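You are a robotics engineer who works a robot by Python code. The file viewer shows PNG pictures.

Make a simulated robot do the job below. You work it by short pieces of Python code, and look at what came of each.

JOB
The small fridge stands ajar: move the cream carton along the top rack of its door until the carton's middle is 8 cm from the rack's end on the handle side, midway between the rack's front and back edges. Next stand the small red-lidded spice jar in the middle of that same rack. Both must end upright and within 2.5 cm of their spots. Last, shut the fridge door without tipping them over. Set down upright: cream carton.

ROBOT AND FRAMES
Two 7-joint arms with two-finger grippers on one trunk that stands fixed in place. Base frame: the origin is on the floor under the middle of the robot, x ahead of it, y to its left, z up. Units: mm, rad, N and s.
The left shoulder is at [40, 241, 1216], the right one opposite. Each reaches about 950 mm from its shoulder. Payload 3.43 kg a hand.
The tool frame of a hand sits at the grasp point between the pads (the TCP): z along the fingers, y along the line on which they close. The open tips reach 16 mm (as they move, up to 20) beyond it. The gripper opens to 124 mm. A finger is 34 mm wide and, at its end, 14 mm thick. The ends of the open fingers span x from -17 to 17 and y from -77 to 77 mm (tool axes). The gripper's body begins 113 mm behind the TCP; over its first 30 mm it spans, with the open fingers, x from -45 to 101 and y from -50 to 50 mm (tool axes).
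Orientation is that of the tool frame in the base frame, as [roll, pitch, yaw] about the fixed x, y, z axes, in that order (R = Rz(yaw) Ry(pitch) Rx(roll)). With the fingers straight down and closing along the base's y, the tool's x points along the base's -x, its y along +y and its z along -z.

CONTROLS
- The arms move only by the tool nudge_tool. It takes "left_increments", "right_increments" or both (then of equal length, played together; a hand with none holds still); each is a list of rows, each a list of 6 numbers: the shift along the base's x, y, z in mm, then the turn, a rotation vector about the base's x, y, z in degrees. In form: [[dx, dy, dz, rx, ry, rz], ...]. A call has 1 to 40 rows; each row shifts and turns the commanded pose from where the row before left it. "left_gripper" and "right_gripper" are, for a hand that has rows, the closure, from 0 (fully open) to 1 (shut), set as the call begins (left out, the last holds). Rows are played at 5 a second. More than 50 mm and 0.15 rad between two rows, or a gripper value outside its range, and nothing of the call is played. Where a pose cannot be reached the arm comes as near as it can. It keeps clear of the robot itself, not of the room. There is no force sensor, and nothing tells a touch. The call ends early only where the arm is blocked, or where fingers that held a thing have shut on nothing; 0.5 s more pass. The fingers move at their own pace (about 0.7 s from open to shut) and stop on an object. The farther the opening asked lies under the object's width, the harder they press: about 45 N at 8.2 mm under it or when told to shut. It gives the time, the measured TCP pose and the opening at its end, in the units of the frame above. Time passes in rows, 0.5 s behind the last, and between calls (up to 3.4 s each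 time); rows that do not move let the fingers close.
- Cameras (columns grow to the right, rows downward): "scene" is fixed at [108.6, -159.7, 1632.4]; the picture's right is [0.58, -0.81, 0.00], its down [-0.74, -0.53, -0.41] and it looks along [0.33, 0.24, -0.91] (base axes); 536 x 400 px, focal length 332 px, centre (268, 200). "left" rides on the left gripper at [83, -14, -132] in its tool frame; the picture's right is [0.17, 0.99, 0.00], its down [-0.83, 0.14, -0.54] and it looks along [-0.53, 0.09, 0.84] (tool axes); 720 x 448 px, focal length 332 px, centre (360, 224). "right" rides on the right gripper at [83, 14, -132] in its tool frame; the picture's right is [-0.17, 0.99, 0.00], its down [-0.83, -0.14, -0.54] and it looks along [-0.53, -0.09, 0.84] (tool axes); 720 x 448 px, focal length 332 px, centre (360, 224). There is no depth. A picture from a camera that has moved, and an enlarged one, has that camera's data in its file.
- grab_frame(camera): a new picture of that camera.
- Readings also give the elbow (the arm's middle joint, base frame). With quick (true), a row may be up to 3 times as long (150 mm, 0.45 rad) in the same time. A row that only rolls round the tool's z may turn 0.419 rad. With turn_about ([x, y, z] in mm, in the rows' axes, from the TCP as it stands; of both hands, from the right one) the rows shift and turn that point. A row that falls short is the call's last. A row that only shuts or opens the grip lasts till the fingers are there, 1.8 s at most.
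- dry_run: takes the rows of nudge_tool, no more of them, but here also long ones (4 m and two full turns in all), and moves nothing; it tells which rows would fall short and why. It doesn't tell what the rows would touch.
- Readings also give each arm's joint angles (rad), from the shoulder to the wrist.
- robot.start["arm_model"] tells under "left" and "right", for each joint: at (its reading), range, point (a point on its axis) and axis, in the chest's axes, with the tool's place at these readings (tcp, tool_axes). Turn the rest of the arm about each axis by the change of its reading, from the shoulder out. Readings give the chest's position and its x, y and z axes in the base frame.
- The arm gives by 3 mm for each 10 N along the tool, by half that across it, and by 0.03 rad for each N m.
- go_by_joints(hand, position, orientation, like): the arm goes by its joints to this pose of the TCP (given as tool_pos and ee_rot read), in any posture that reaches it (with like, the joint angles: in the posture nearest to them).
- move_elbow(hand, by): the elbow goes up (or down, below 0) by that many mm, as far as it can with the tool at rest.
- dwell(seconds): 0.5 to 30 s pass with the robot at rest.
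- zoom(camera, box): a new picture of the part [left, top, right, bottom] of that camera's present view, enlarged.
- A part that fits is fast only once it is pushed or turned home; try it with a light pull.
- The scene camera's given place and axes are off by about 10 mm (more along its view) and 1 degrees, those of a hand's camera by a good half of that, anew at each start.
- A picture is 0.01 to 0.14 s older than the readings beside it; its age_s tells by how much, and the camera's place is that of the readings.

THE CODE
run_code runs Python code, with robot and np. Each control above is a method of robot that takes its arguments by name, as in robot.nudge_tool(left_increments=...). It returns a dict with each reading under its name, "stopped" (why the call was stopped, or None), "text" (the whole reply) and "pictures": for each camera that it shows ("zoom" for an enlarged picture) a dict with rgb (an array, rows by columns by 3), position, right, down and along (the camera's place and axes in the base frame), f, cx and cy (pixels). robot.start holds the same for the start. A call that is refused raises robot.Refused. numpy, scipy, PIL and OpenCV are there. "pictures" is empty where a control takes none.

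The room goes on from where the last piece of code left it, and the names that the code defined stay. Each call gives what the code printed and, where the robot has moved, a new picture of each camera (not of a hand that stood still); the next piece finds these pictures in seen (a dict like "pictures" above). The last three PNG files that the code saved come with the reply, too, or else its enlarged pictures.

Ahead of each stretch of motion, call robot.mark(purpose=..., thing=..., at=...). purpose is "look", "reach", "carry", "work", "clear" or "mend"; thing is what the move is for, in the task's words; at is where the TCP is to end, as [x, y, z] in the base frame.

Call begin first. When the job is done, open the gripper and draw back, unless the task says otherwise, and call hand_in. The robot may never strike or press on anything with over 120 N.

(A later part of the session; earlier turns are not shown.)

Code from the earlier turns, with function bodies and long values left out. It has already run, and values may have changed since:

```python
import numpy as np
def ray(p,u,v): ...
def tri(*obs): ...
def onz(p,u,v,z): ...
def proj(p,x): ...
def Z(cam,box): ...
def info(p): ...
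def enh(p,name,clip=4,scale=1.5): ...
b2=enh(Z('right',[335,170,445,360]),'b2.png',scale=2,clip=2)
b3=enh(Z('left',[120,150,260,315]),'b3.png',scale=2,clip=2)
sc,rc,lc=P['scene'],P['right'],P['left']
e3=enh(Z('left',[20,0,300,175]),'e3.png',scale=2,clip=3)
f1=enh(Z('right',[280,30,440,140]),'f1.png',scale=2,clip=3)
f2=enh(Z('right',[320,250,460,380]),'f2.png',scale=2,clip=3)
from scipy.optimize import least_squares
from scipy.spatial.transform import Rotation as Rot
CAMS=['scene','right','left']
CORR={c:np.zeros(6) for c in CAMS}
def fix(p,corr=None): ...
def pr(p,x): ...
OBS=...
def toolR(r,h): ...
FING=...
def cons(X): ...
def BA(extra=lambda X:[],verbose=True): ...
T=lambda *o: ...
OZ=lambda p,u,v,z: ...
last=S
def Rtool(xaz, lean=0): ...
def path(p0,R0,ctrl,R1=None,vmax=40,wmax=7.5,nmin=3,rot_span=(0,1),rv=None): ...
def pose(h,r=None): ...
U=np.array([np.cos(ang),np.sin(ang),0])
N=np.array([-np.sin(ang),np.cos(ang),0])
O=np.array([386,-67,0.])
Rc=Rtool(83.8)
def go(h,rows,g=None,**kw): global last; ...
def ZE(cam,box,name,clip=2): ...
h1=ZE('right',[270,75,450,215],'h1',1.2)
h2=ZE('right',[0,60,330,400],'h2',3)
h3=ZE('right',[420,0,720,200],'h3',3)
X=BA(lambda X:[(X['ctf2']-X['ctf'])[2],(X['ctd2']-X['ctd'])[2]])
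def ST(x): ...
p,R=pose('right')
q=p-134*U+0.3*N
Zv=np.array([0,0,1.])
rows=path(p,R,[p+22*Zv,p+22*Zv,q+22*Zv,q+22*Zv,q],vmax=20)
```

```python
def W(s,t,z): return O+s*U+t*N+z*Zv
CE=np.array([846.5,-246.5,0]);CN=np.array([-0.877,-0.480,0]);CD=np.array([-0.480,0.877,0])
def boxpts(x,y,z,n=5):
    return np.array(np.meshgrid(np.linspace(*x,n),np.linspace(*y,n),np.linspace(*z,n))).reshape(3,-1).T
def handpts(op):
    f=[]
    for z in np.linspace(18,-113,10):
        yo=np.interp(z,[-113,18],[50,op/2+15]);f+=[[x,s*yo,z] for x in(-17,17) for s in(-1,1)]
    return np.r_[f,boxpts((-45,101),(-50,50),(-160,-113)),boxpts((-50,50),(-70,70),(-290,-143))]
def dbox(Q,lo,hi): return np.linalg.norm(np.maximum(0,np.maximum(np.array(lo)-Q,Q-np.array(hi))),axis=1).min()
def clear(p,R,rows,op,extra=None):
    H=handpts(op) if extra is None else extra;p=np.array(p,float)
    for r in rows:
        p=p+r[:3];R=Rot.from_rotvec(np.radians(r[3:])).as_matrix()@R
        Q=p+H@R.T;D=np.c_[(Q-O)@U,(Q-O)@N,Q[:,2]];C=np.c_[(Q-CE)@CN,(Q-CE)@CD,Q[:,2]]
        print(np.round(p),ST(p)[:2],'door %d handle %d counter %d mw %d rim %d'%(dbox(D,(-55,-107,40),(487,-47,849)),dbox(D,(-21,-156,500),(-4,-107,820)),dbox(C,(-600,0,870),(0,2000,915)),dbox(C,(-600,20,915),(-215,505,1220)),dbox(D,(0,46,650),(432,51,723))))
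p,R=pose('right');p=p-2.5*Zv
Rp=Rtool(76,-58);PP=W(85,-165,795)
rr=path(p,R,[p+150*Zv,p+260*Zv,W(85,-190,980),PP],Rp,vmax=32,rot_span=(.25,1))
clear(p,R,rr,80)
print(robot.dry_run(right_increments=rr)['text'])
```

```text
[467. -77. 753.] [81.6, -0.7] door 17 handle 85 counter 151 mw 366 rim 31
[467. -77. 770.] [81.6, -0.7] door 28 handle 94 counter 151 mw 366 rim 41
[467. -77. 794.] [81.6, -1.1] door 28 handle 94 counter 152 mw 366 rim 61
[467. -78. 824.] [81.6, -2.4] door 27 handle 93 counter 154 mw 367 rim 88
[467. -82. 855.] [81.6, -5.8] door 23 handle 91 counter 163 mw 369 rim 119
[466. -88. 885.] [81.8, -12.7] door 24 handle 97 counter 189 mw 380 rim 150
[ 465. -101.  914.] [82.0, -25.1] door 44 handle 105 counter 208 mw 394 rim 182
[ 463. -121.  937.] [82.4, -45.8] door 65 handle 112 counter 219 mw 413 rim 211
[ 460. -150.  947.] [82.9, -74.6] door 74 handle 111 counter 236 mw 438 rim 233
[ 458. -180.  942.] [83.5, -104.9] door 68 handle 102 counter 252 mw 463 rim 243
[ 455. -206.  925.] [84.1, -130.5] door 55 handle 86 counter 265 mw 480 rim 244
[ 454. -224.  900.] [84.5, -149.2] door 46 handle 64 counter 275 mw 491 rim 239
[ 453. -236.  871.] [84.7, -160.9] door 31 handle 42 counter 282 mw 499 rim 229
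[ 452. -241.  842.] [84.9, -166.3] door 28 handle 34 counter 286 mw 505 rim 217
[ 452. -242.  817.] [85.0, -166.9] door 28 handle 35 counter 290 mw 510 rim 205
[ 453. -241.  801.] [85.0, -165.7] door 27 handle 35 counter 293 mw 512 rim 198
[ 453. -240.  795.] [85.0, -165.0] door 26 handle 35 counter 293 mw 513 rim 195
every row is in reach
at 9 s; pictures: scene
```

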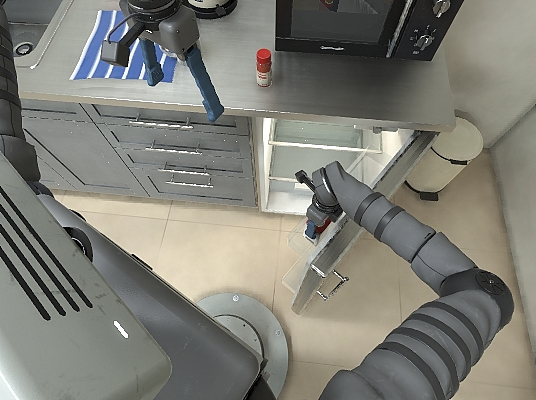

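```python
PP=W(95,-170,880);Rp=Rtool(80,-45)
rr=path(p,R,[p+150*Zv,p+215*Zv,W(88,-100,960),PP],Rp,vmax=32,rot_span=(.3,1))
clear(p,R,rr,80)
rv=lambda A,B: list(np.degrees(Rot.from_matrix(B@A.T).as_rotvec()))
print(robot.dry_run(right_increments=rr+[list(W(95,-125,785)-PP)+rv(Rp,Rtool(78,-60)),[30,180,0,0,0,-23],[150,160,0,0,0,-23]])['text'])
print('wall',OZ(rc,0,73,0),OZ(rc,315,325,0))
go('right',[[0,0,-2.5,0,0,0]])
robot.mark(purpose='clear',thing='cream carton',at=np.round(PP,1).tolist())
go('right',[[0]*6],1-80/124)
assert last['right_opening']>72
go('right',rr)
```

```text
[467. -77. 754.] [81.6, -0.7] door 18 handle 85 counter 151 mw 366 rim 32
[467. -77. 773.] [81.6, -0.7] door 28 handle 94 counter 151 mw 366 rim 43
[467. -77. 800.] [81.6, -1.0] door 28 handle 94 counter 152 mw 366 rim 65
[467. -78. 829.] [81.6, -2.1] door 27 handle 93 counter 154 mw 367 rim 93
[467. -81. 859.] [81.8, -4.9] door 25 handle 93 counter 166 mw 370 rim 122
[467. -87. 888.] [82.2, -11.0] door 28 handle 100 counter 192 mw 380 rim 153
[ 466. -100.  915.] [83.1, -23.8] door 45 handle 107 counter 206 mw 394 rim 184
[ 465. -123.  933.] [84.8, -47.0] door 61 handle 108 counter 217 mw 414 rim 209
[ 464. -152.  936.] [87.0, -76.3] door 63 handle 101 counter 232 mw 437 rim 225
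[ 463. -181.  928.] [89.2, -104.9] door 54 handle 92 counter 246 mw 460 rim 233
[ 463. -207.  914.] [91.4, -131.1] door 47 handle 80 counter 259 mw 474 rim 238
[ 462. -228.  898.] [93.3, -152.3] door 49 handle 67 counter 269 mw 485 rim 242
[ 462. -242.  885.] [94.6, -165.6] door 46 handle 59 counter 276 mw 492 rim 243
[ 462. -246.  880.] [95.0, -170.0] door 46 handle 57 counter 278 mw 494 rim 244
every row is in reach
wall [  195.8 -1438.2     0. ] [1712.2 -610.3    0. ]
stopped None t 9.9 [467.2, -76.5, 749.5] [-3.14, 0.003, 1.458] 55.2 [1.218, 0.459, -1.737, 1.696, -2.395, 1.557, -0.602] [360.3, -376.5, 1092.5]
stopped None t 10.7 [467.8, -75.7, 746.4] [-3.14, 0.003, 1.458] 80.5 [1.215, 0.457, -1.737, 1.691, -2.395, 1.553, -0.602] [358.5, -375.8, 1090.8]
stopped None t 14.0 [461.4, -247.3, 880.3] [3.133, -0.788, 1.405] 80.5 [0.894, 1.271, -1.232, 1.897, -1.41, 0.993, -1.384] [151.5, -583.0, 1139.1]
at 14 s; pictures: scene, right
```

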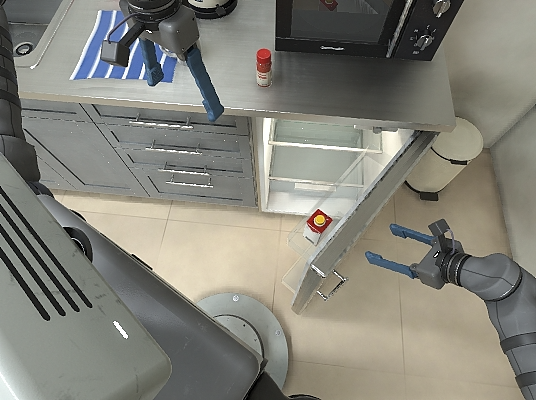

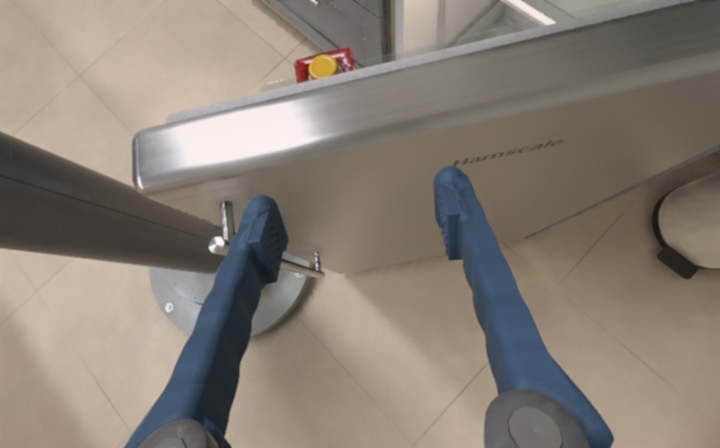

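```python
i1=ZE('scene',[275,190,365,290],'i1',1.5);i2=ZE('right',[180,30,420,280],'i2',1.5);i3=ZE('scene',[370,105,470,185],'i3',2)
```

```text
at 14 s; pictures: i1.png, i2.png, i3.png
```

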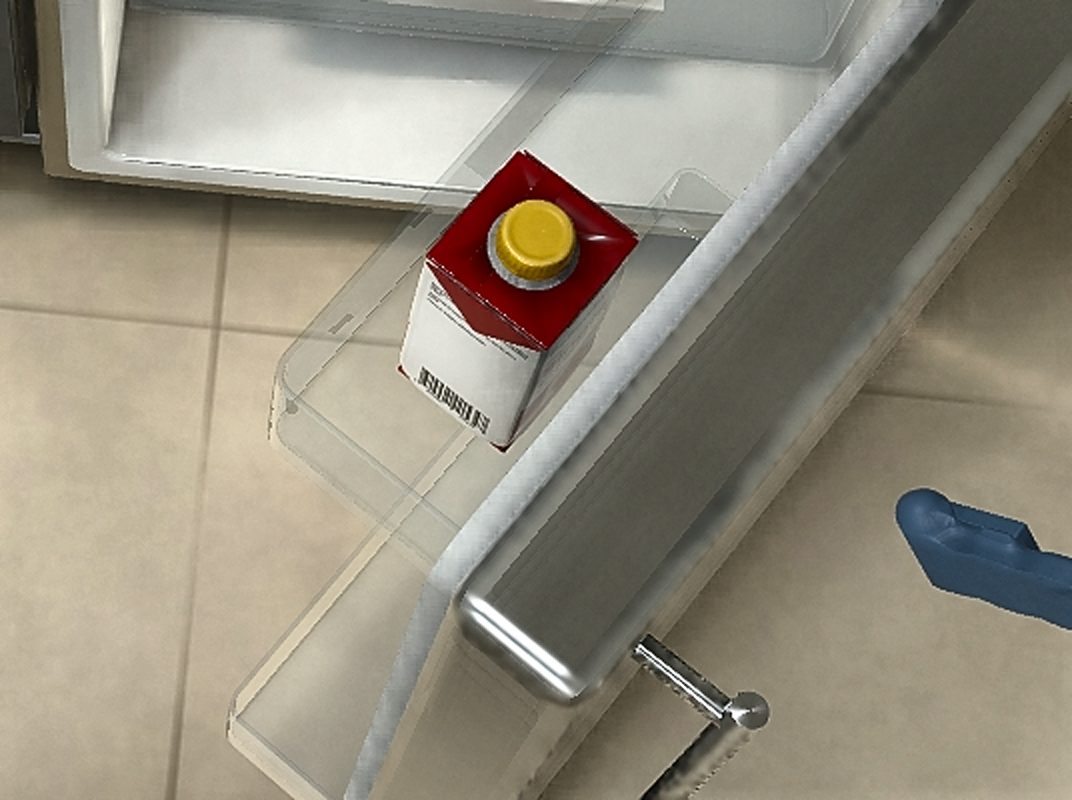

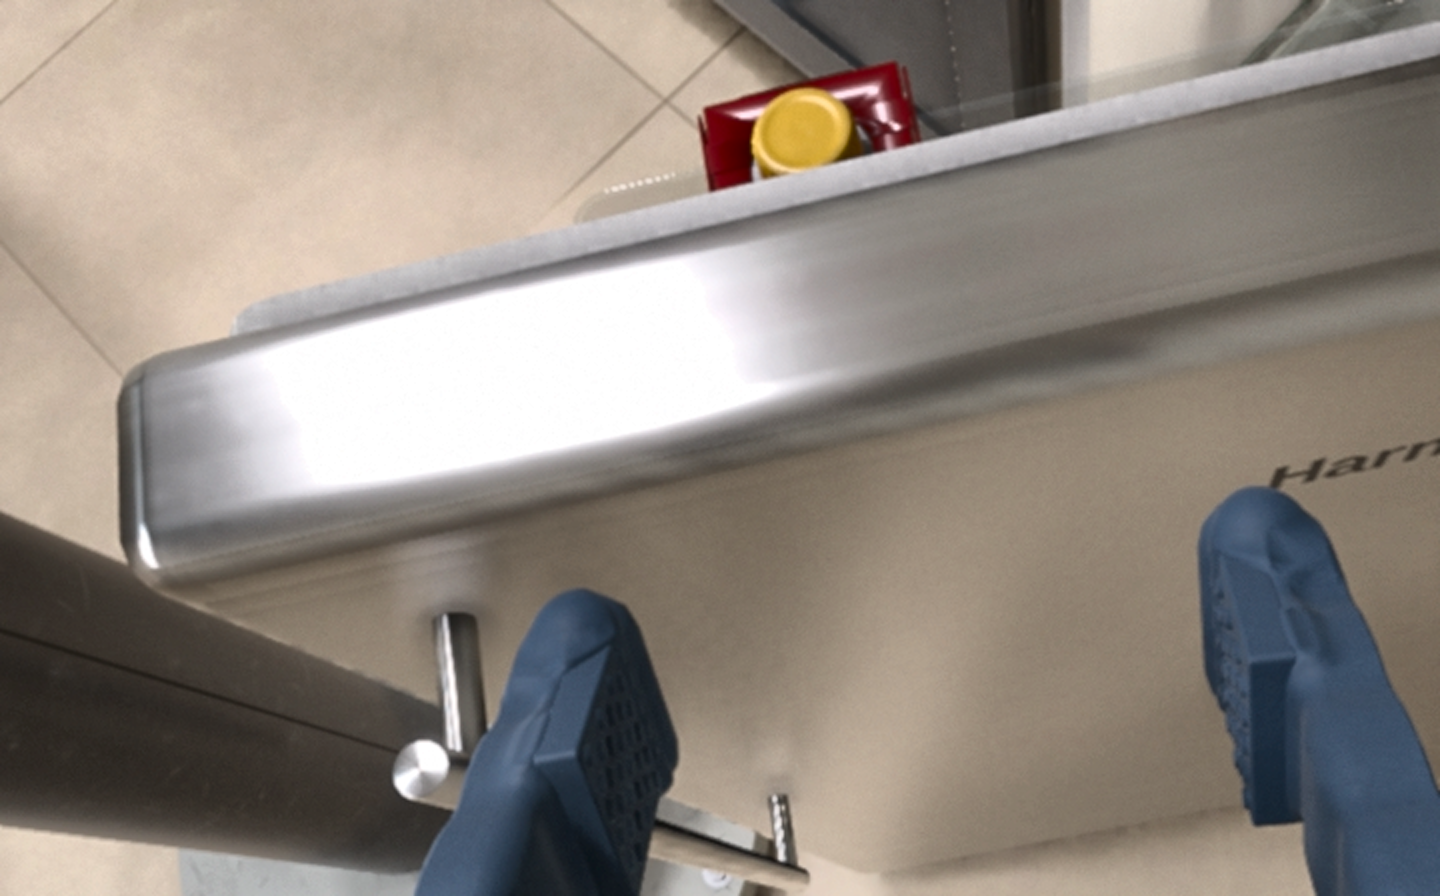

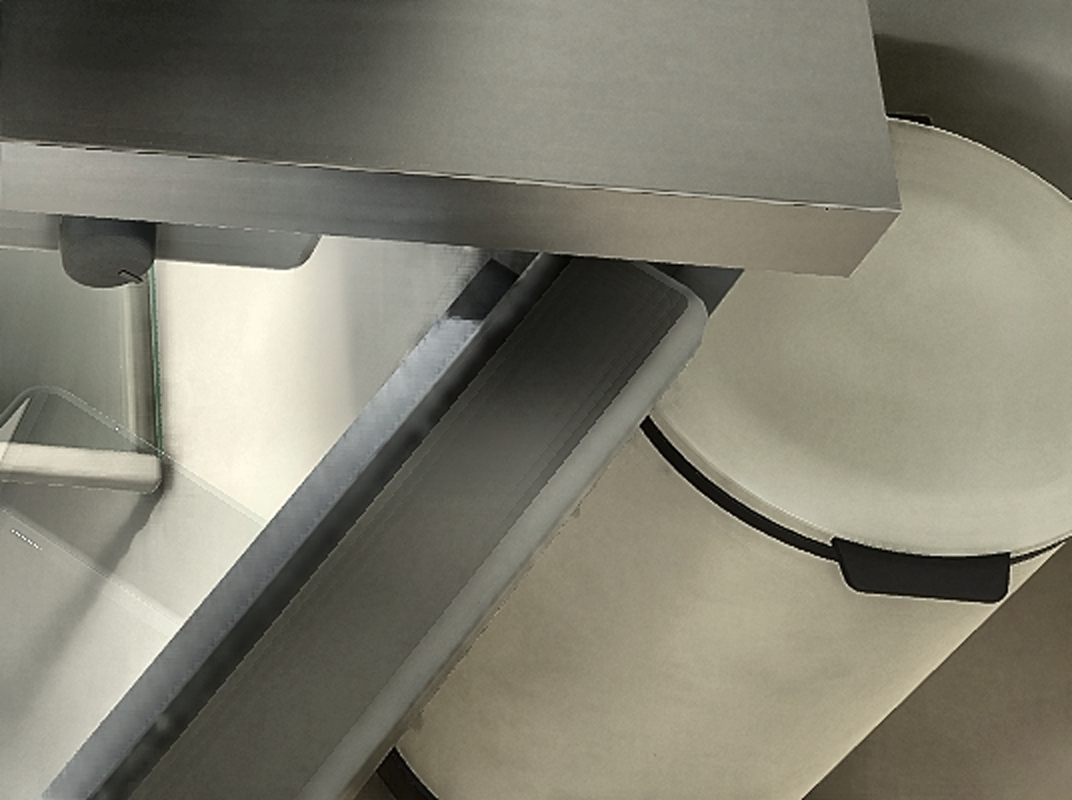

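```python
print('htop now',T((i1,749,709),(i2,420,770)),X['htop'],pr(fix(i1),X['htop']),pr(fix(i2),X['htop']))
OBS['cap2']=[(i1,537,231),(i2,802,129)];OBS['htop']+=[(i1,749,709),(i2,420,770)];OBS['flA'].append((i2,666,100))
OBS['cc']=[(f2,343,841),(i3,901,210)];OBS['ccb']=[(f2,346,762),(i3,850,276)]
OBS['post']=[(i1,641,646),(i2,454,622)]
ex=lambda X:[(X['ctf2']-X['ctf'])[2],(X['ctd2']-X['ctd'])[2],(X['cap2']-X['cap'])[2]]+list((X['cc']-X['ccb'])[:2])
X=BA(ex)
print('carton',ST(X['cap2']),'was',ST(X['cap']),'post',ST(X['post']),'handle',ST(X['htop']))
J=X['jt'].copy()
for az,lean in[(310,-25)]:
    Rj=Rtool(az,lean);p,R=pose('left');G=np.array([J[0],J[1],J[2]-14]);PG=G-Rj[:,2]*70
    rl=path(p,R,[[480,250,1200],PG-Rj[:,2]*90,PG],Rj,vmax=40,wmax=8.3,rot_span=(0,.92))
    clear(p,R,rl,80)
    print(robot.dry_run(left_increments=rl+[list(G-PG)+[0,0,0],[0,0,50,0,0,0],[-84,-351,0,0,0,-28],[0,0,-310,0,0,0]])['text'])
```

```text
htop now (array([ 358.2, -212.9,  814.6]), [0.8, 0.8]) [ 357.57150107 -212.48793286  818.19966351] [750.72561487 709.95791902] [407.42992383 762.16738866]
scene [ 0.96 -4.53  1.07  1.02 -0.16  0.87]
right [ 1.92  0.57 -5.33  0.37 -0.18 -0.27]
left [ 2.56 -3.11  5.28  0.72  0.6   0.19]
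F [[  5.1  61.8  -9.5]
 [-21.9  61.9  -9.6]] cost 19.06411861943191
flA [332.7 664.4  -0. ] [2.1 2.7 1. ] [0.6, 0.5, 0.6, 0.3]
flB [623.3 138.1  -0. ] [1.6 1.7 1. ] [4.5, 0.9, 0.6, 0.8, 0.5]
h4r [497.  400.4 409.5] [1.8 2.  3.9] [0.7, 0.7, 0.6]
h3r [496.9 400.3 513.2] [1.8 2.  3.4] [0.3, 0.2, 0.3]
h2r [496.6 400.4 658.4] [1.8 1.9 3. ] [1.2, 0.9, 0.2]
h1r [497.  400.2 804.1] [1.7 1.9 2.4] [1.1, 0.4, 0.6]
h4l [400.6 576.4 409.5] [2.  2.7 3.9] [0.6, 0.9, 0.8]
h3l [400.8 576.5 513.2] [2.  2.7 3.4] [1.0, 0.9, 0.4]
h2l [400.5 576.7 658.4] [2.  2.7 3. ] [0.5, 0.4]
h1l [400.4 576.7 804.1] [2.  2.6 2.4] [1.6, 0.4]
cbf [578.1 -61.9 652.9] [0.6 0.7 1.6] [1.2, 0.6, 0.0, 0.4]
cbd [ 573.1 -113.1  653. ] [0.9 0.8 1.8] [0.3, 0.4, 1.0]
ctd [ 571.8 -113.7  772. ] [0.5 0.6 1.2] [0.3, 2.0, 0.7, 0.6]
ctf [577.8 -61.6 771.9] [0.5 0.7 1.2] [0.8, 0.5, 0.4]
cap [601.  -90.7 785.3] [0.5 0.7 1.3] [0.7, 0.8, 0.1]
htop [ 357.9 -213.4  815.4] [0.8 0.7 1. ] [0.7, 1.1, 1.0, 0.9, 0.7]
jt [ 685.9  262.2 1013.9] [2.2 1.2 2. ] [0.7, 0.5, 0.3]
jb [686.2 262.  913.8] [2.2 1.3 2.3] [0.5, 0.7, 0.3]
shelf [ 971.5 -102.   511.2] [6.  2.1 6.8] [0.3, 0.3]
frin [655.3 247.4  83.4] [ 4.2  3.  12.1] [1.5, 0.7, 1.0]
ctf2 [630.3 -67.1 772.3] [0.6 0.7 1.4] [1.5, 0.4]
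ctd2 [ 624.5 -119.3  772.5] [0.6 0.8 1.3] [1.2, 0.3]
cap2 [468.1 -75.4 785.3] [0.7 1.3 1.4] [0.5, 0.1]
cc [ 853.  -248.6  909. ] [5.6 1.9 4.4] [0.5, 0.3]
ccb [ 852.9 -248.9  881.3] [5.6 1.9 4.6] [0.4, 0.5]
post [ 361.7 -176.3  795.2] [1.  1.1 1.9] [0.1, 0.0]
carton [82.6, 0.5, 785.3] was [216.3, -0.4, 785.3] post [-12.3, -111.3, 795.2] handle [-12.1, -148.5, 815.4]
[ 367.  199. 1195.] [-47.3, 262.9] door 414 handle 476 counter 309 mw 394 rim 482
[ 376.  203. 1195.] [-39.4, 267.5] door 417 handle 479 counter 305 mw 387 rim 484
[ 389.  209. 1195.] [-26.9, 274.7] door 422 handle 483 counter 299 mw 376 rim 486
[ 406.  216. 1194.] [-11.0, 283.8] door 429 handle 490 counter 291 mw 355 rim 489
[ 425.  224. 1193.] [7.0, 293.8] door 436 handle 498 counter 283 mw 328 rim 493
[ 444.  232. 1190.] [25.4, 303.9] door 443 handle 508 counter 274 mw 299 rim 497
[ 463.  240. 1187.] [43.8, 313.8] door 451 handle 519 counter 264 mw 272 rim 501
[ 483.  248. 1183.] [62.2, 323.4] door 458 handle 531 counter 255 mw 248 rim 504
[ 502.  255. 1178.] [80.5, 332.8] door 466 handle 545 counter 246 mw 228 rim 507
[ 521.  262. 1172.] [98.8, 341.8] door 474 handle 556 counter 236 mw 212 rim 510
[ 540.  269. 1165.] [116.9, 350.3] door 481 handle 554 counter 227 mw 197 rim 510
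[ 559.  275. 1158.] [135.0, 358.4] door 481 handle 553 counter 217 mw 176 rim 504
[ 577.  280. 1149.] [152.8, 365.9] door 476 handle 552 counter 207 mw 158 rim 498
[ 596.  285. 1139.] [170.3, 372.6] door 471 handle 552 counter 196 mw 140 rim 491
[ 613.  289. 1128.] [187.4, 378.3] door 465 handle 552 counter 186 mw 120 rim 483
[ 630.  291. 1115.] [203.6, 382.6] door 458 handle 552 counter 174 mw 103 rim 473
[ 645.  292. 1101.] [218.2, 385.0] door 449 handle 551 counter 161 mw 89 rim 462
[ 656.  291. 1087.] [229.5, 384.9] door 440 handle 549 counter 148 mw 72 rim 450
[ 663.  288. 1074.] [236.6, 383.1] door 432 handle 544 counter 135 mw 64 rim 439
[ 666.  286. 1066.] [240.2, 381.0] door 426 handle 541 counter 127 mw 62 rim 432
[ 667.  285. 1063.] [241.2, 380.1] door 424 handle 539 counter 124 mw 61 rim 429
every row is in reach
at 14 s; pictures: scene
```

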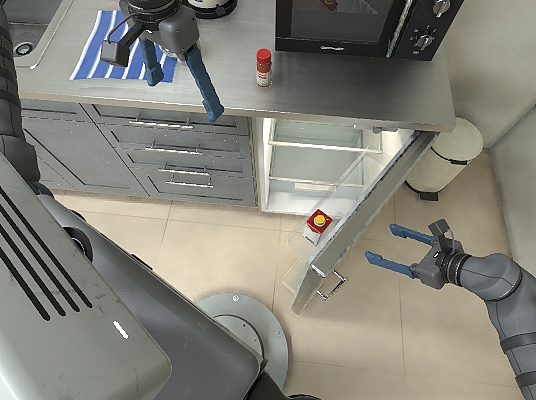

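```python
Rj=Rtool(312,-28);p,R=pose('left');G=J-13*Zv+9*Rj[:,2];PG=G-Rj[:,2]*75
rl=path(p,R,[[480,250,1200],PG-Rj[:,2]*90,PG],Rj,vmax=40,wmax=8.3,rot_span=(0,.92))
d=robot.dry_run(left_increments=rl+[list(G-PG)+[0,0,0],[0,0,50,0,0,0],[-84,-351,0,0,0,-30],[0,0,-312,0,0,0]])['text'];print(d)
assert d.startswith('every')
robot.mark(purpose='reach',thing='red-lidded spice jar',at=np.round(G,1).tolist())
go('left',rl,1-80/124)
j1=ZE('left',[240,100,480,300],'j1',1.2)
```

```text
every row is in reach
stopped None t 18.8 [665.7, 286.6, 1059.3] [-3.141, -0.489, -0.835] 80.1 [1.388, 0.871, -1.11, 1.44, -2.096, 1.684, -0.82] [297.6, 503.8, 1182.9]
at 19 s; pictures: scene, left, j1.png
```

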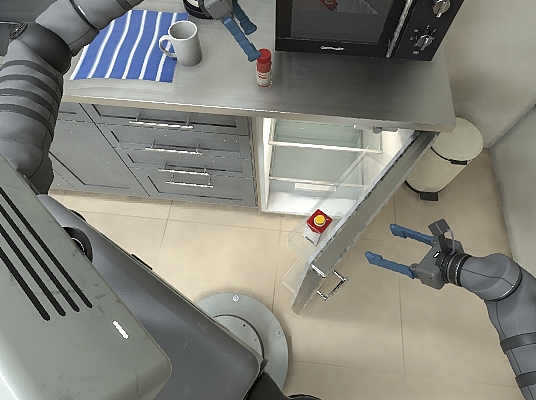

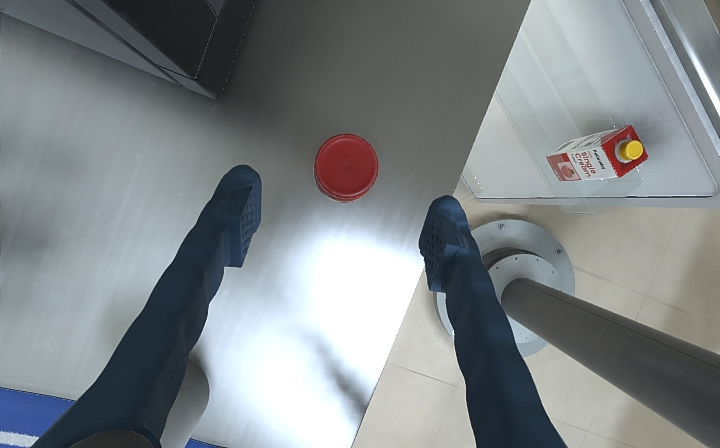

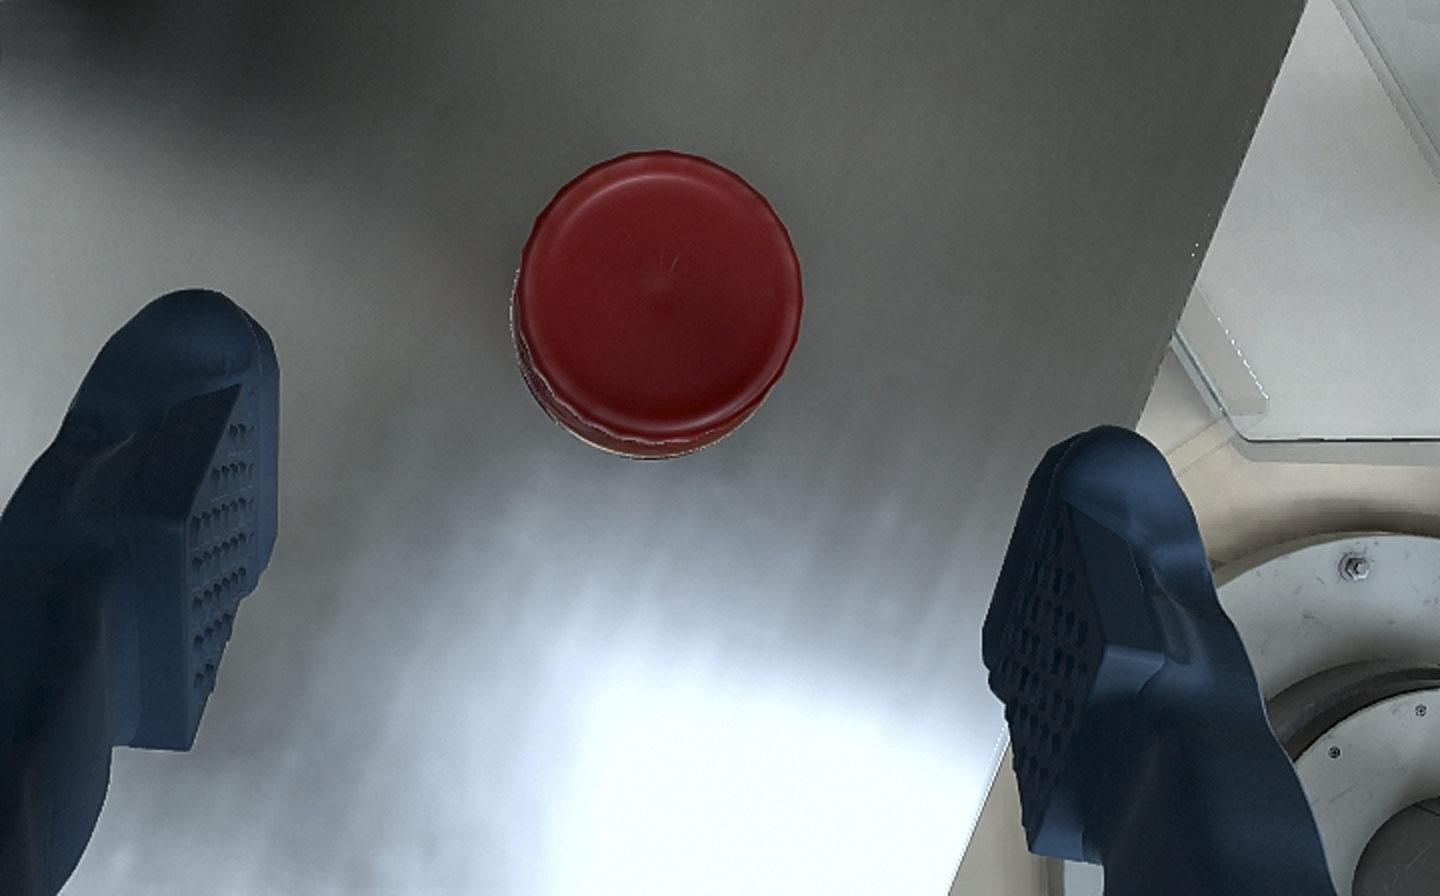

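```python
j2=ZE('left',[520,90,720,230],'j2',1.5)
print(OZ(j1,661,291,1014),J)
print('lid dia',np.linalg.norm(OZ(j1,520,291,1012)-OZ(j1,803,291,1012)))
print(pr(fix(j2),X['cap2']))
```

```text
[ 694.7  263.3 1014. ] [ 685.85316355  262.18806611 1013.86225726]
lid dia 37.3893032831584
[892.40017223 411.44341101]
at 19 s; pictures: j2.png
```

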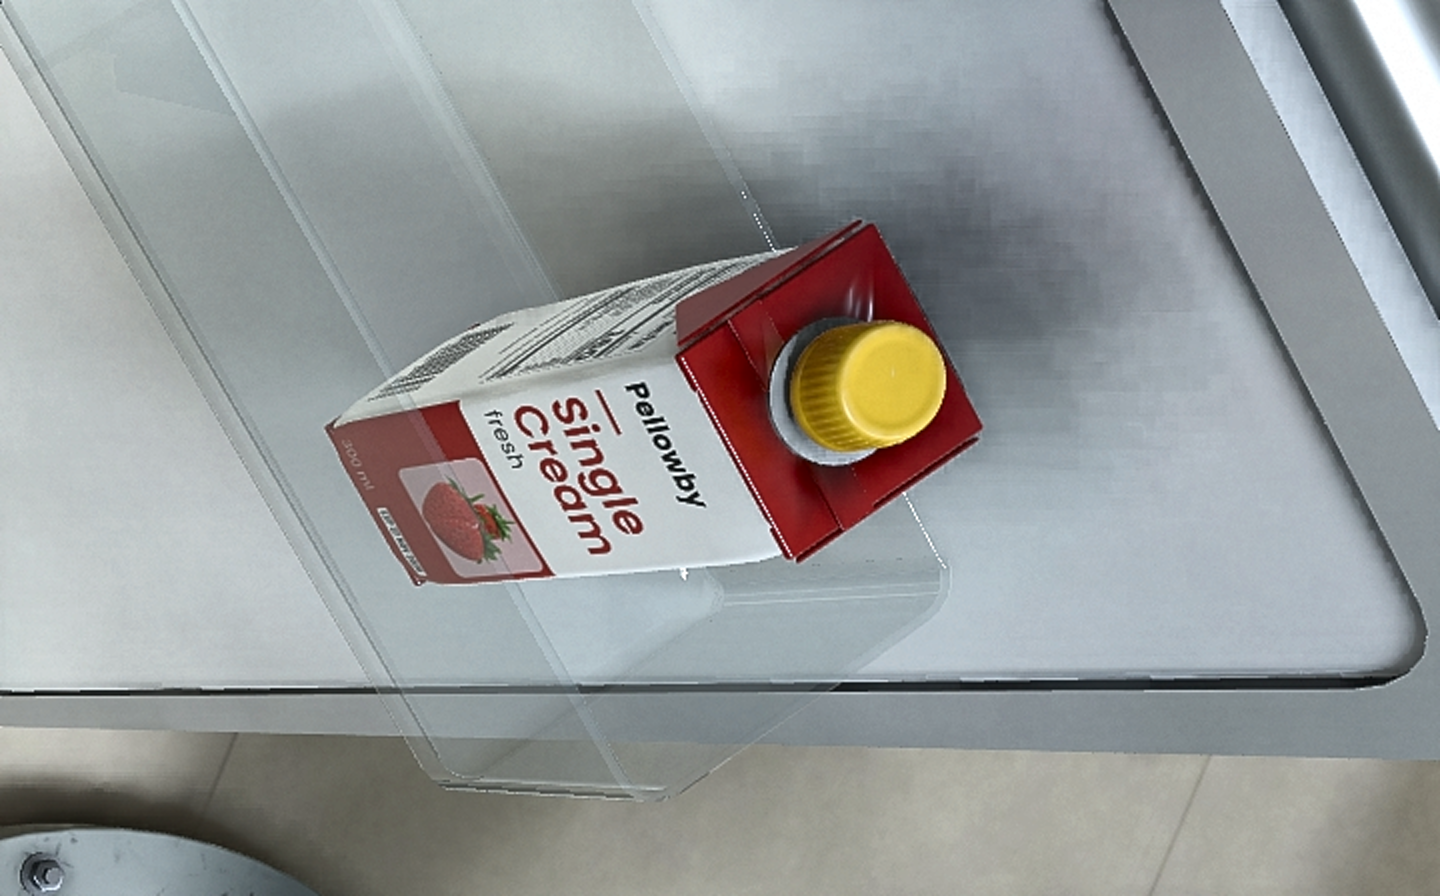

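```python
OBS['jt'].append((j1,661,291));OBS['cap2'].append((j2,895,383))
OBS['k_bf']=[(i1,398,371),(j2,417,585)];OBS['k_tf']=[(i1,427,259),(j2,791,560)];OBS['k_td2']=[(i1,637,241),(j2,871,221)]
SHOT={}
def key(p): return (p['cam'],)+tuple(np.round(p['position'],1))
def fix(p,corr=None,shot=None):
    c=(corr or CORR)[p['cam']]+(shot or SHOT).get(key(p),0)
    M=np.array([p['right'],p['down'],p['along']],float).T
    U_,_,Vt=np.linalg.svd(M);M=U_@Vt
    M2=M@Rot.from_rotvec(np.radians(c[3:])).as_matrix()
    return dict(position=np.array(p['position'])+M@c[:3],right=M2[:,0],down=M2[:,1],along=M2[:,2],f=p['f'],cx=p['cx'],cy=p['cy'],rgb=p['rgb'])
def BA(extra=lambda X:[],show=None):
    names=list(OBS);ks=sorted({key(p) for n in names for p,_,_ in OBS[n] if p['cam']!='scene'})
    x0=np.concatenate([CORR[c] for c in CAMS]+[[12,56,-21,-12,56,-21]]+[T(*OBS[n])[0] for n in names]+[np.zeros(6*len(ks))]);m=24+3*len(names)
    def un(x): return {c:x[6*i:6*i+6] for i,c in enumerate(CAMS)},x[18:24].reshape(2,3),{n:x[24+3*i:27+3*i] for i,n in enumerate(names)},{k:x[m+6*i:m+6*i+6] for i,k in enumerate(ks)}
    def res(x):
        C,F,X,SH=un(x);r=[];cache={}
        def fx(p):
            if id(p) not in cache: cache[id(p)]=fix(p,C,SH)
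            return cache[id(p)]
        r+=list(C['scene']/[7,7,14,.7,.7,.7])+list(C['right']/[4,4,7,.45,.45,.45])+list(C['left']/[4,4,7,.45,.45,.45])
        for k in ks: r+=list(SH[k]/[.7,.7,.7,.1,.1,.1])
        for n in names:
            for p,u,v in OBS[n]: r+=list((pr(fx(p),X[n])-[u,v])/p['f']/0.0015)
        for p,rd,h,k,s,u,v in FING:
            w=np.array(rd[h+'_tool_pos'])+toolR(rd,h)@(F[k]*[1,s,1])
            r+=list((pr(fx(p),w)-[u,v])/p['f']/0.008)
        r+=list((F[0]-F[1]*[-1,1,1])/0.5)+[(F[0,1]-56)/3]
        return np.array(r+cons(X)+extra(X))
    s=least_squares(res,x0,loss='soft_l1',f_scale=2)
    C,F,X,SH=un(s.x);cov=np.linalg.inv(s.jac.T@s.jac);SD=un(np.sqrt(np.diag(cov)))[2]
    SHOT.update(SH)
    for c in CAMS: CORR[c]=C[c].copy();print(c,np.round(C[c],2))
    for k in ks: print(k,np.round(SH[k],2))
    print('F',np.round(F,1),'cost',s.cost)
    for n in (show or names): print(n,np.round(X[n],1),np.round(SD[n],1),[round(float(np.linalg.norm(pr(fix(p),X[n])-[u,v])/p['f']*1000),1) for p,u,v in OBS[n]])
    return X
ex2=lambda X: ex(X)+[(X['k_bf']-X['cbf'])[2],(X['k_tf']-X['ctf'])[2]]
X=BA(ex2,['jt','jb','cap','cap2','cbf','k_bf','k_tf','htop','cc'])
```

```text
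scene [ 1.58 -4.88 -1.09  1.06 -0.16  1.09]
right [ 1.33  1.62 -5.17  0.45 -0.13 -0.05]
left [ 4.04 -1.14  4.08  0.6   0.5   0.41]
('left', np.float64(282.6), np.float64(187.0), np.float64(1327.1)) [-0.22 -0.31 -0.04  0.09 -0.   -0.02]
('left', np.float64(685.0), np.float64(288.0), np.float64(1215.6)) [ 0.34  0.27  0.08 -0.06  0.02  0.04]
('right', np.float64(238.0), np.float64(-94.1), np.float64(1328.6)) [-0.42  0.17  0.08 -0.02 -0.04 -0.02]
('right', np.float64(469.2), np.float64(-282.3), np.float64(1031.9)) [-0.23 -0.07 -0.17  0.03 -0.03  0.  ]
('right', np.float64(622.7), np.float64(-6.8), np.float64(983.8)) [ 0.77 -0.06  0.04  0.01  0.06  0.02]
F [[ 12.2  55.7 -22.7]
 [-12.2  55.8 -22.7]] cost 22.935701416851476
jt [ 691.7  263.4 1012.1] [0.9 0.8 2. ] [0.4, 0.8, 1.0, 0.3]
jb [691.6 263.1 911.5] [1.4 1.  2.3] [0.8, 0.4, 0.4]
cap [601.6 -91.3 786.2] [0.9 0.9 1.7] [1.1, 0.4, 0.3]
cap2 [467.9 -76.7 786.7] [0.9 1.1 1.7] [1.3, 0.1, 0.5]
cbf [579.2 -62.7 651.9] [1.  0.8 2. ] [0.9, 0.8, 0.4, 0.1]
k_bf [445.3 -47.9 651.5] [1.3 1.4 2.1] [0.9, 0.5]
k_tf [444.6 -47.7 771.6] [1.2 1.2 1.9] [0.6, 0.3]
htop [ 357.6 -213.4  816. ] [1.  1.  1.6] [0.6, 0.2, 0.7, 0.5, 0.3]
cc [ 856.5 -251.4  906.5] [5.6 1.7 4.6] [0.4, 0.4]
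at 19 s; pictures: none, as the robot has not moved
```

```python
J=X['jt'].copy();G=J-10.5*Zv+5*Rj[:,2]
p,R=pose('left');print(p-PG)
robot.mark(purpose='reach',thing='red-lidded spice jar',at=np.round(G,1).tolist())
go('left',path((p+PG)/2,Rj,[G-40*Rj[:,2],G],vmax=22))
print(G)
go('left',[[0]*6],1-30/124)
k1=ZE('scene',[215,10,315,100],'k1',1.2)
```

```text
[0.57993069 1.38549996 0.16320161]
stopped None t 20.2 [693.4, 261.5, 996.6] [3.14, -0.489, -0.835] 80.1 [1.302, 0.775, -1.124, 1.34, -2.115, 1.56, -0.805] [315.0, 478.7, 1155.2]
[693.23630002 261.66384961 997.18308614]
stopped None t 21.4 [693.3, 261.2, 996.8] [-3.141, -0.489, -0.837] 42.1 [1.302, 0.775, -1.124, 1.342, -2.115, 1.56, -0.803] [315.3, 476.8, 1155.6]
at 21 s; pictures: scene, left, k1.png
```

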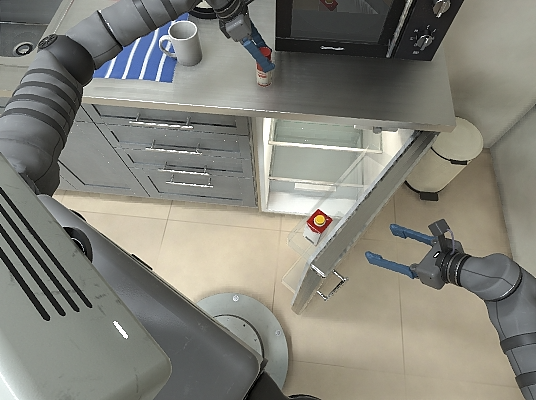

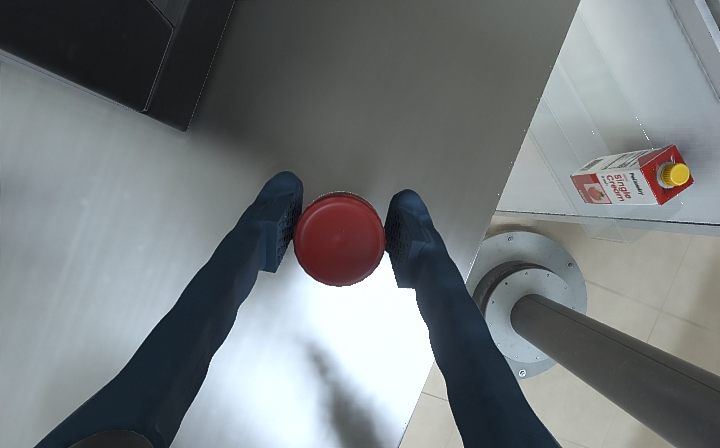

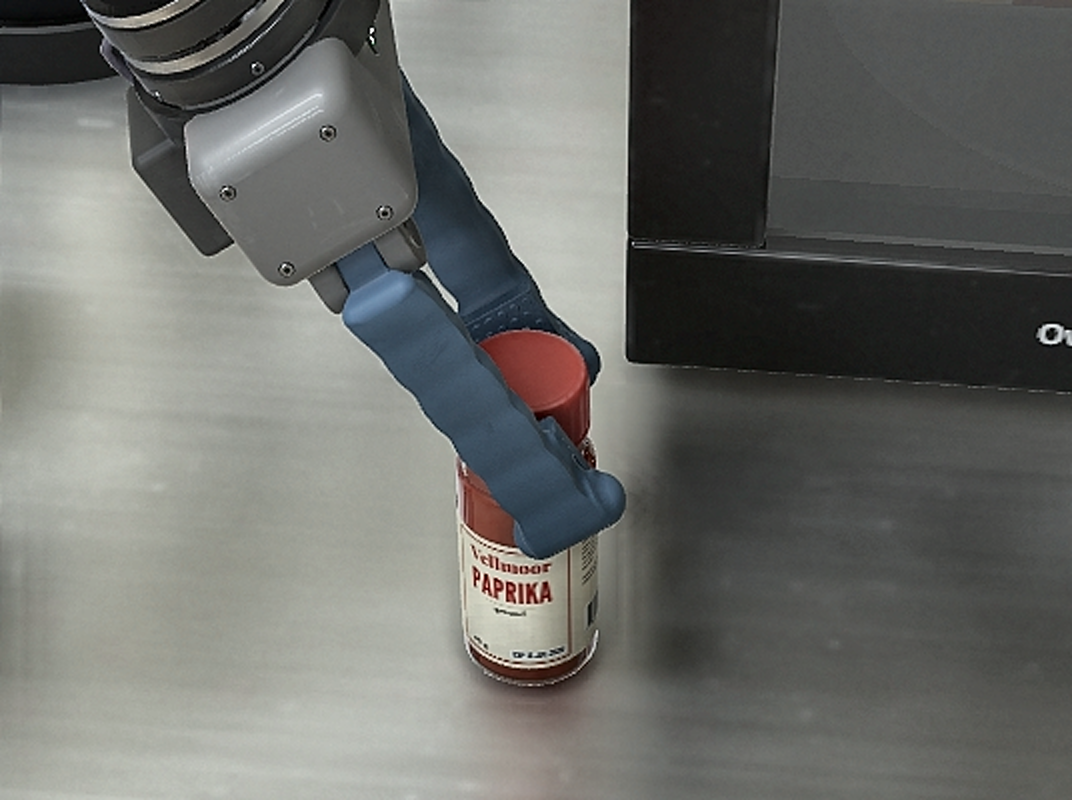

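```python
p,R=pose('left');pg=p.copy()
k2=ZE('left',[270,160,450,300],'k2',1.2)
lp=dict(seen['left']);lp['cam']='left';print('lid',OZ(lp,340,240,1012))
jt_tool=R.T@(J-p);jb_tool=R.T@(X['jb']-p);print(jt_tool,jb_tool)
jarpts=np.array([R.T@(np.array([J[0]+22*np.cos(a),J[1]+22*np.sin(a),z])-p) for a in np.linspace(0,6.28,13) for z in np.linspace(911.5,1012,8)])
Rq=Rtool(282,-28)
JT=np.array([601.4,-91,652.]);Q=JT-Rq@jb_tool;print('Q',Q)
Q1=Q+25*Zv
rc_=path(p,R,[p+[-10,0,110],[560,170,1080],[590,-70,1060],[Q[0],Q[1]+8,930],Q1],Rq,vmax=35,rot_span=(.1,.75))
clear(p,R,rc_,45);print();clear(p,R,rc_,45,jarpts)
print();clear(Q,Rq,[[0]*6],70)
print(robot.dry_run(left_increments=rc_+[[0,0,-30,0,0,0]])['text'])
```

```text
lid [ 695.3  267.4 1012. ]
[  4.77203575  -0.27387558 -14.78931375] [-42.32500346   0.07464762  74.08238209]
Q [602.01175471 -93.51904444 737.28124646]
[ 693.  261. 1002.] [269.5, 359.3] door 390 handle 528 counter 62 mw 49 rim 378
[ 690.  260. 1015.] [267.0, 357.9] door 394 handle 531 counter 76 mw 52 rim 387
[ 682.  254. 1035.] [259.7, 351.3] door 396 handle 529 counter 96 mw 61 rim 397
[ 667.  239. 1053.] [246.8, 334.4] door 390 handle 517 counter 114 mw 82 rim 401
[ 650.  214. 1064.] [232.3, 307.8] door 374 handle 495 counter 125 mw 105 rim 394
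[ 635.  184. 1068.] [220.0, 276.7] door 351 handle 467 counter 129 mw 128 rim 381
[ 622.  153. 1066.] [211.0, 244.2] door 325 handle 439 counter 127 mw 152 rim 363
[ 612.  121. 1061.] [204.7, 211.6] door 297 handle 410 counter 121 mw 174 rim 344
[ 605.   90. 1052.] [200.9, 179.3] door 269 handle 381 counter 113 mw 195 rim 324
[ 600.   59. 1040.] [199.1, 147.9] door 239 handle 352 counter 105 mw 209 rim 304
[ 597.   29. 1024.] [199.1, 117.9] door 209 handle 324 counter 98 mw 218 rim 282
[5.950e+02 1.000e+00 1.005e+03] [200.5, 90.1] door 178 handle 297 counter 91 mw 224 rim 259
[595. -24. 983.] [203.0, 65.2] door 146 handle 273 counter 87 mw 227 rim 235
[596. -45. 956.] [206.1, 44.1] door 113 handle 251 counter 87 mw 230 rim 209
[597. -62. 927.] [209.3, 27.5] door 80 handle 232 counter 87 mw 229 rim 180
[599. -75. 896.] [212.3, 15.3] door 48 handle 218 counter 83 mw 231 rim 149
[600. -83. 863.] [214.6, 7.1] door 21 handle 209 counter 64 mw 233 rim 118
[601. -88. 831.] [216.2, 2.1] door 15 handle 205 counter 44 mw 235 rim 88
[602. -91. 803.] [217.0, -0.6] door 12 handle 204 counter 41 mw 236 rim 63
[602. -93. 781.] [217.4, -2.1] door 10 handle 203 counter 36 mw 236 rim 45
[602. -93. 767.] [217.6, -2.8] door 10 handle 202 counter 36 mw 237 rim 36
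[602. -94. 762.] [217.6, -3.0] door 9 handle 202 counter 35 mw 237 rim 34

[ 693.  261. 1002.] [269.5, 359.3] door 392 handle 528 counter 1 mw 86 rim 347
[ 690.  260. 1015.] [267.0, 357.9] door 393 handle 528 counter 14 mw 89 rim 353
[ 682.  254. 1035.] [259.7, 351.3] door 391 handle 523 counter 34 mw 98 rim 360
[ 667.  239. 1053.] [246.8, 334.4] door 380 handle 508 counter 53 mw 117 rim 359
[ 650.  214. 1064.] [232.3, 307.8] door 359 handle 483 counter 64 mw 144 rim 348
[ 635.  184. 1068.] [220.0, 276.7] door 331 handle 453 counter 67 mw 172 rim 331
[ 622.  153. 1066.] [211.0, 244.2] door 301 handle 422 counter 65 mw 198 rim 310
[ 612.  121. 1061.] [204.7, 211.6] door 270 handle 392 counter 60 mw 221 rim 289
[ 605.   90. 1052.] [200.9, 179.3] door 237 handle 362 counter 58 mw 243 rim 266
[ 600.   59. 1040.] [199.1, 147.9] door 204 handle 333 counter 62 mw 263 rim 243
[ 597.   29. 1024.] [199.1, 117.9] door 171 handle 306 counter 69 mw 280 rim 221
[5.950e+02 1.000e+00 1.005e+03] [200.5, 90.1] door 137 handle 281 counter 79 mw 294 rim 197
[595. -24. 983.] [203.0, 65.2] door 105 handle 259 counter 91 mw 306 rim 174
[596. -45. 956.] [206.1, 44.1] door 75 handle 243 counter 100 mw 315 rim 148
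[597. -62. 927.] [209.3, 27.5] door 55 handle 232 counter 107 mw 322 rim 118
[599. -75. 896.] [212.3, 15.3] door 43 handle 227 counter 111 mw 326 rim 87
[600. -83. 863.] [214.6, 7.1] door 34 handle 225 counter 114 mw 331 rim 56
[601. -88. 831.] [216.2, 2.1] door 29 handle 224 counter 118 mw 338 rim 30
[602. -91. 803.] [217.0, -0.6] door 27 handle 224 counter 127 mw 345 rim 22
[602. -93. 781.] [217.4, -2.1] door 25 handle 223 counter 138 mw 353 rim 23
[602. -93. 767.] [217.6, -2.8] door 24 handle 223 counter 146 mw 358 rim 24
[602. -94. 762.] [217.6, -3.0] door 24 handle 223 counter 149 mw 360 rim 24

[602. -94. 737.] [217.6, -3.0] door 6 handle 192 counter 32 mw 237 rim 20
every row is in reach
at 21 s; pictures: scene, k2.png
```

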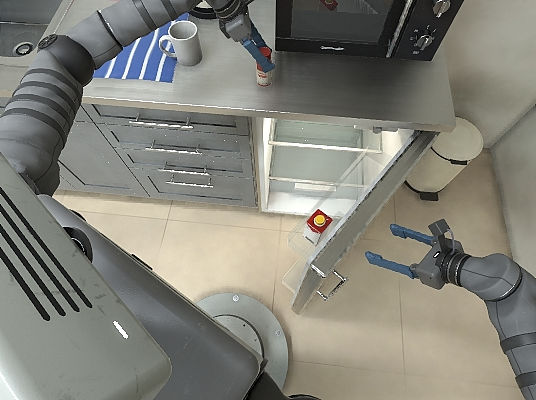

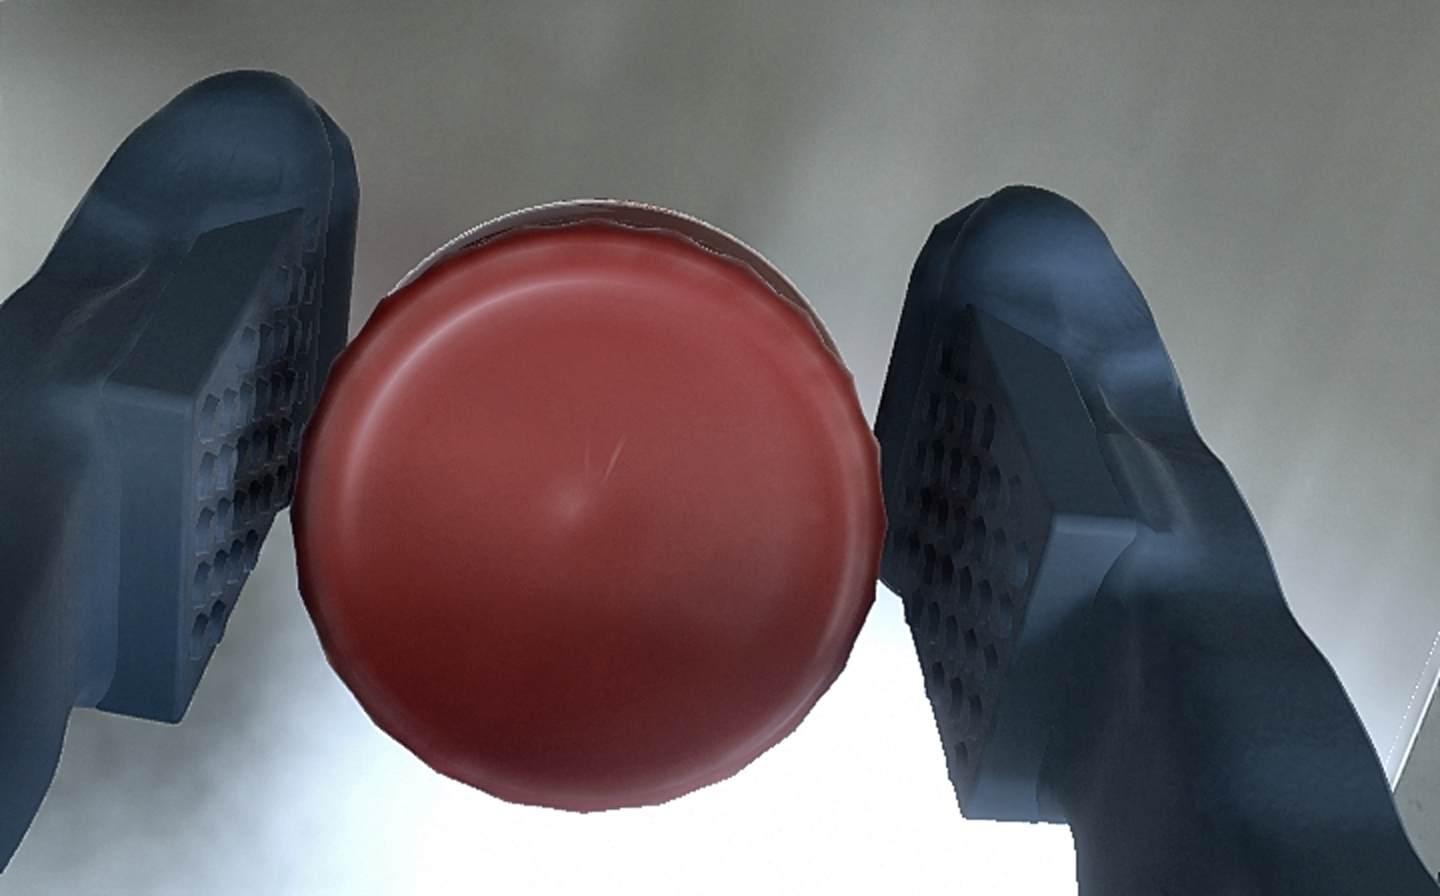

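```python
Rq=Rtool(277,-28)
JT=np.array([601.4,-89.5,652.]);Q=JT-Rq@jb_tool;print('Q',Q)
Q1=Q+85*Zv+3*N
rc_=path(p,R,[p+[-10,0,105],[560,170,1070],[590,-50,1060],[Q[0],Q[1]+10,960],Q1],Rq,vmax=35,rot_span=(.1,.8))
clear(Q,Rq,[[0]*6],62)
d=robot.dry_run(left_increments=rc_+[[0,-3,-90,0,0,0]])['text'];print(d);assert d.startswith('every')
robot.mark(purpose='carry',thing='red-lidded spice jar',at=np.round(Q,1).tolist())
go('left',rc_)
m1=ZE('left',[270,160,450,300],'m1',1.2);m2=ZE('scene',[280,110,420,250],'m2',1.2)
```

```text
Q [601.78987761 -92.06277665 737.28124646]
[602. -92. 737.] [217.2, -1.6] door 12 handle 195 counter 21 mw 223 rim 23
every row is in reach
stopped None t 25.9 [602.7, -88.0, 821.6] [-3.14, -0.489, -1.451] 42.1 [1.105, 0.183, -1.3, 1.183, -2.178, 1.333, -0.946] [371.4, 280.4, 1059.8]
at 26 s; pictures: scene, left, m1.png, m2.png
```

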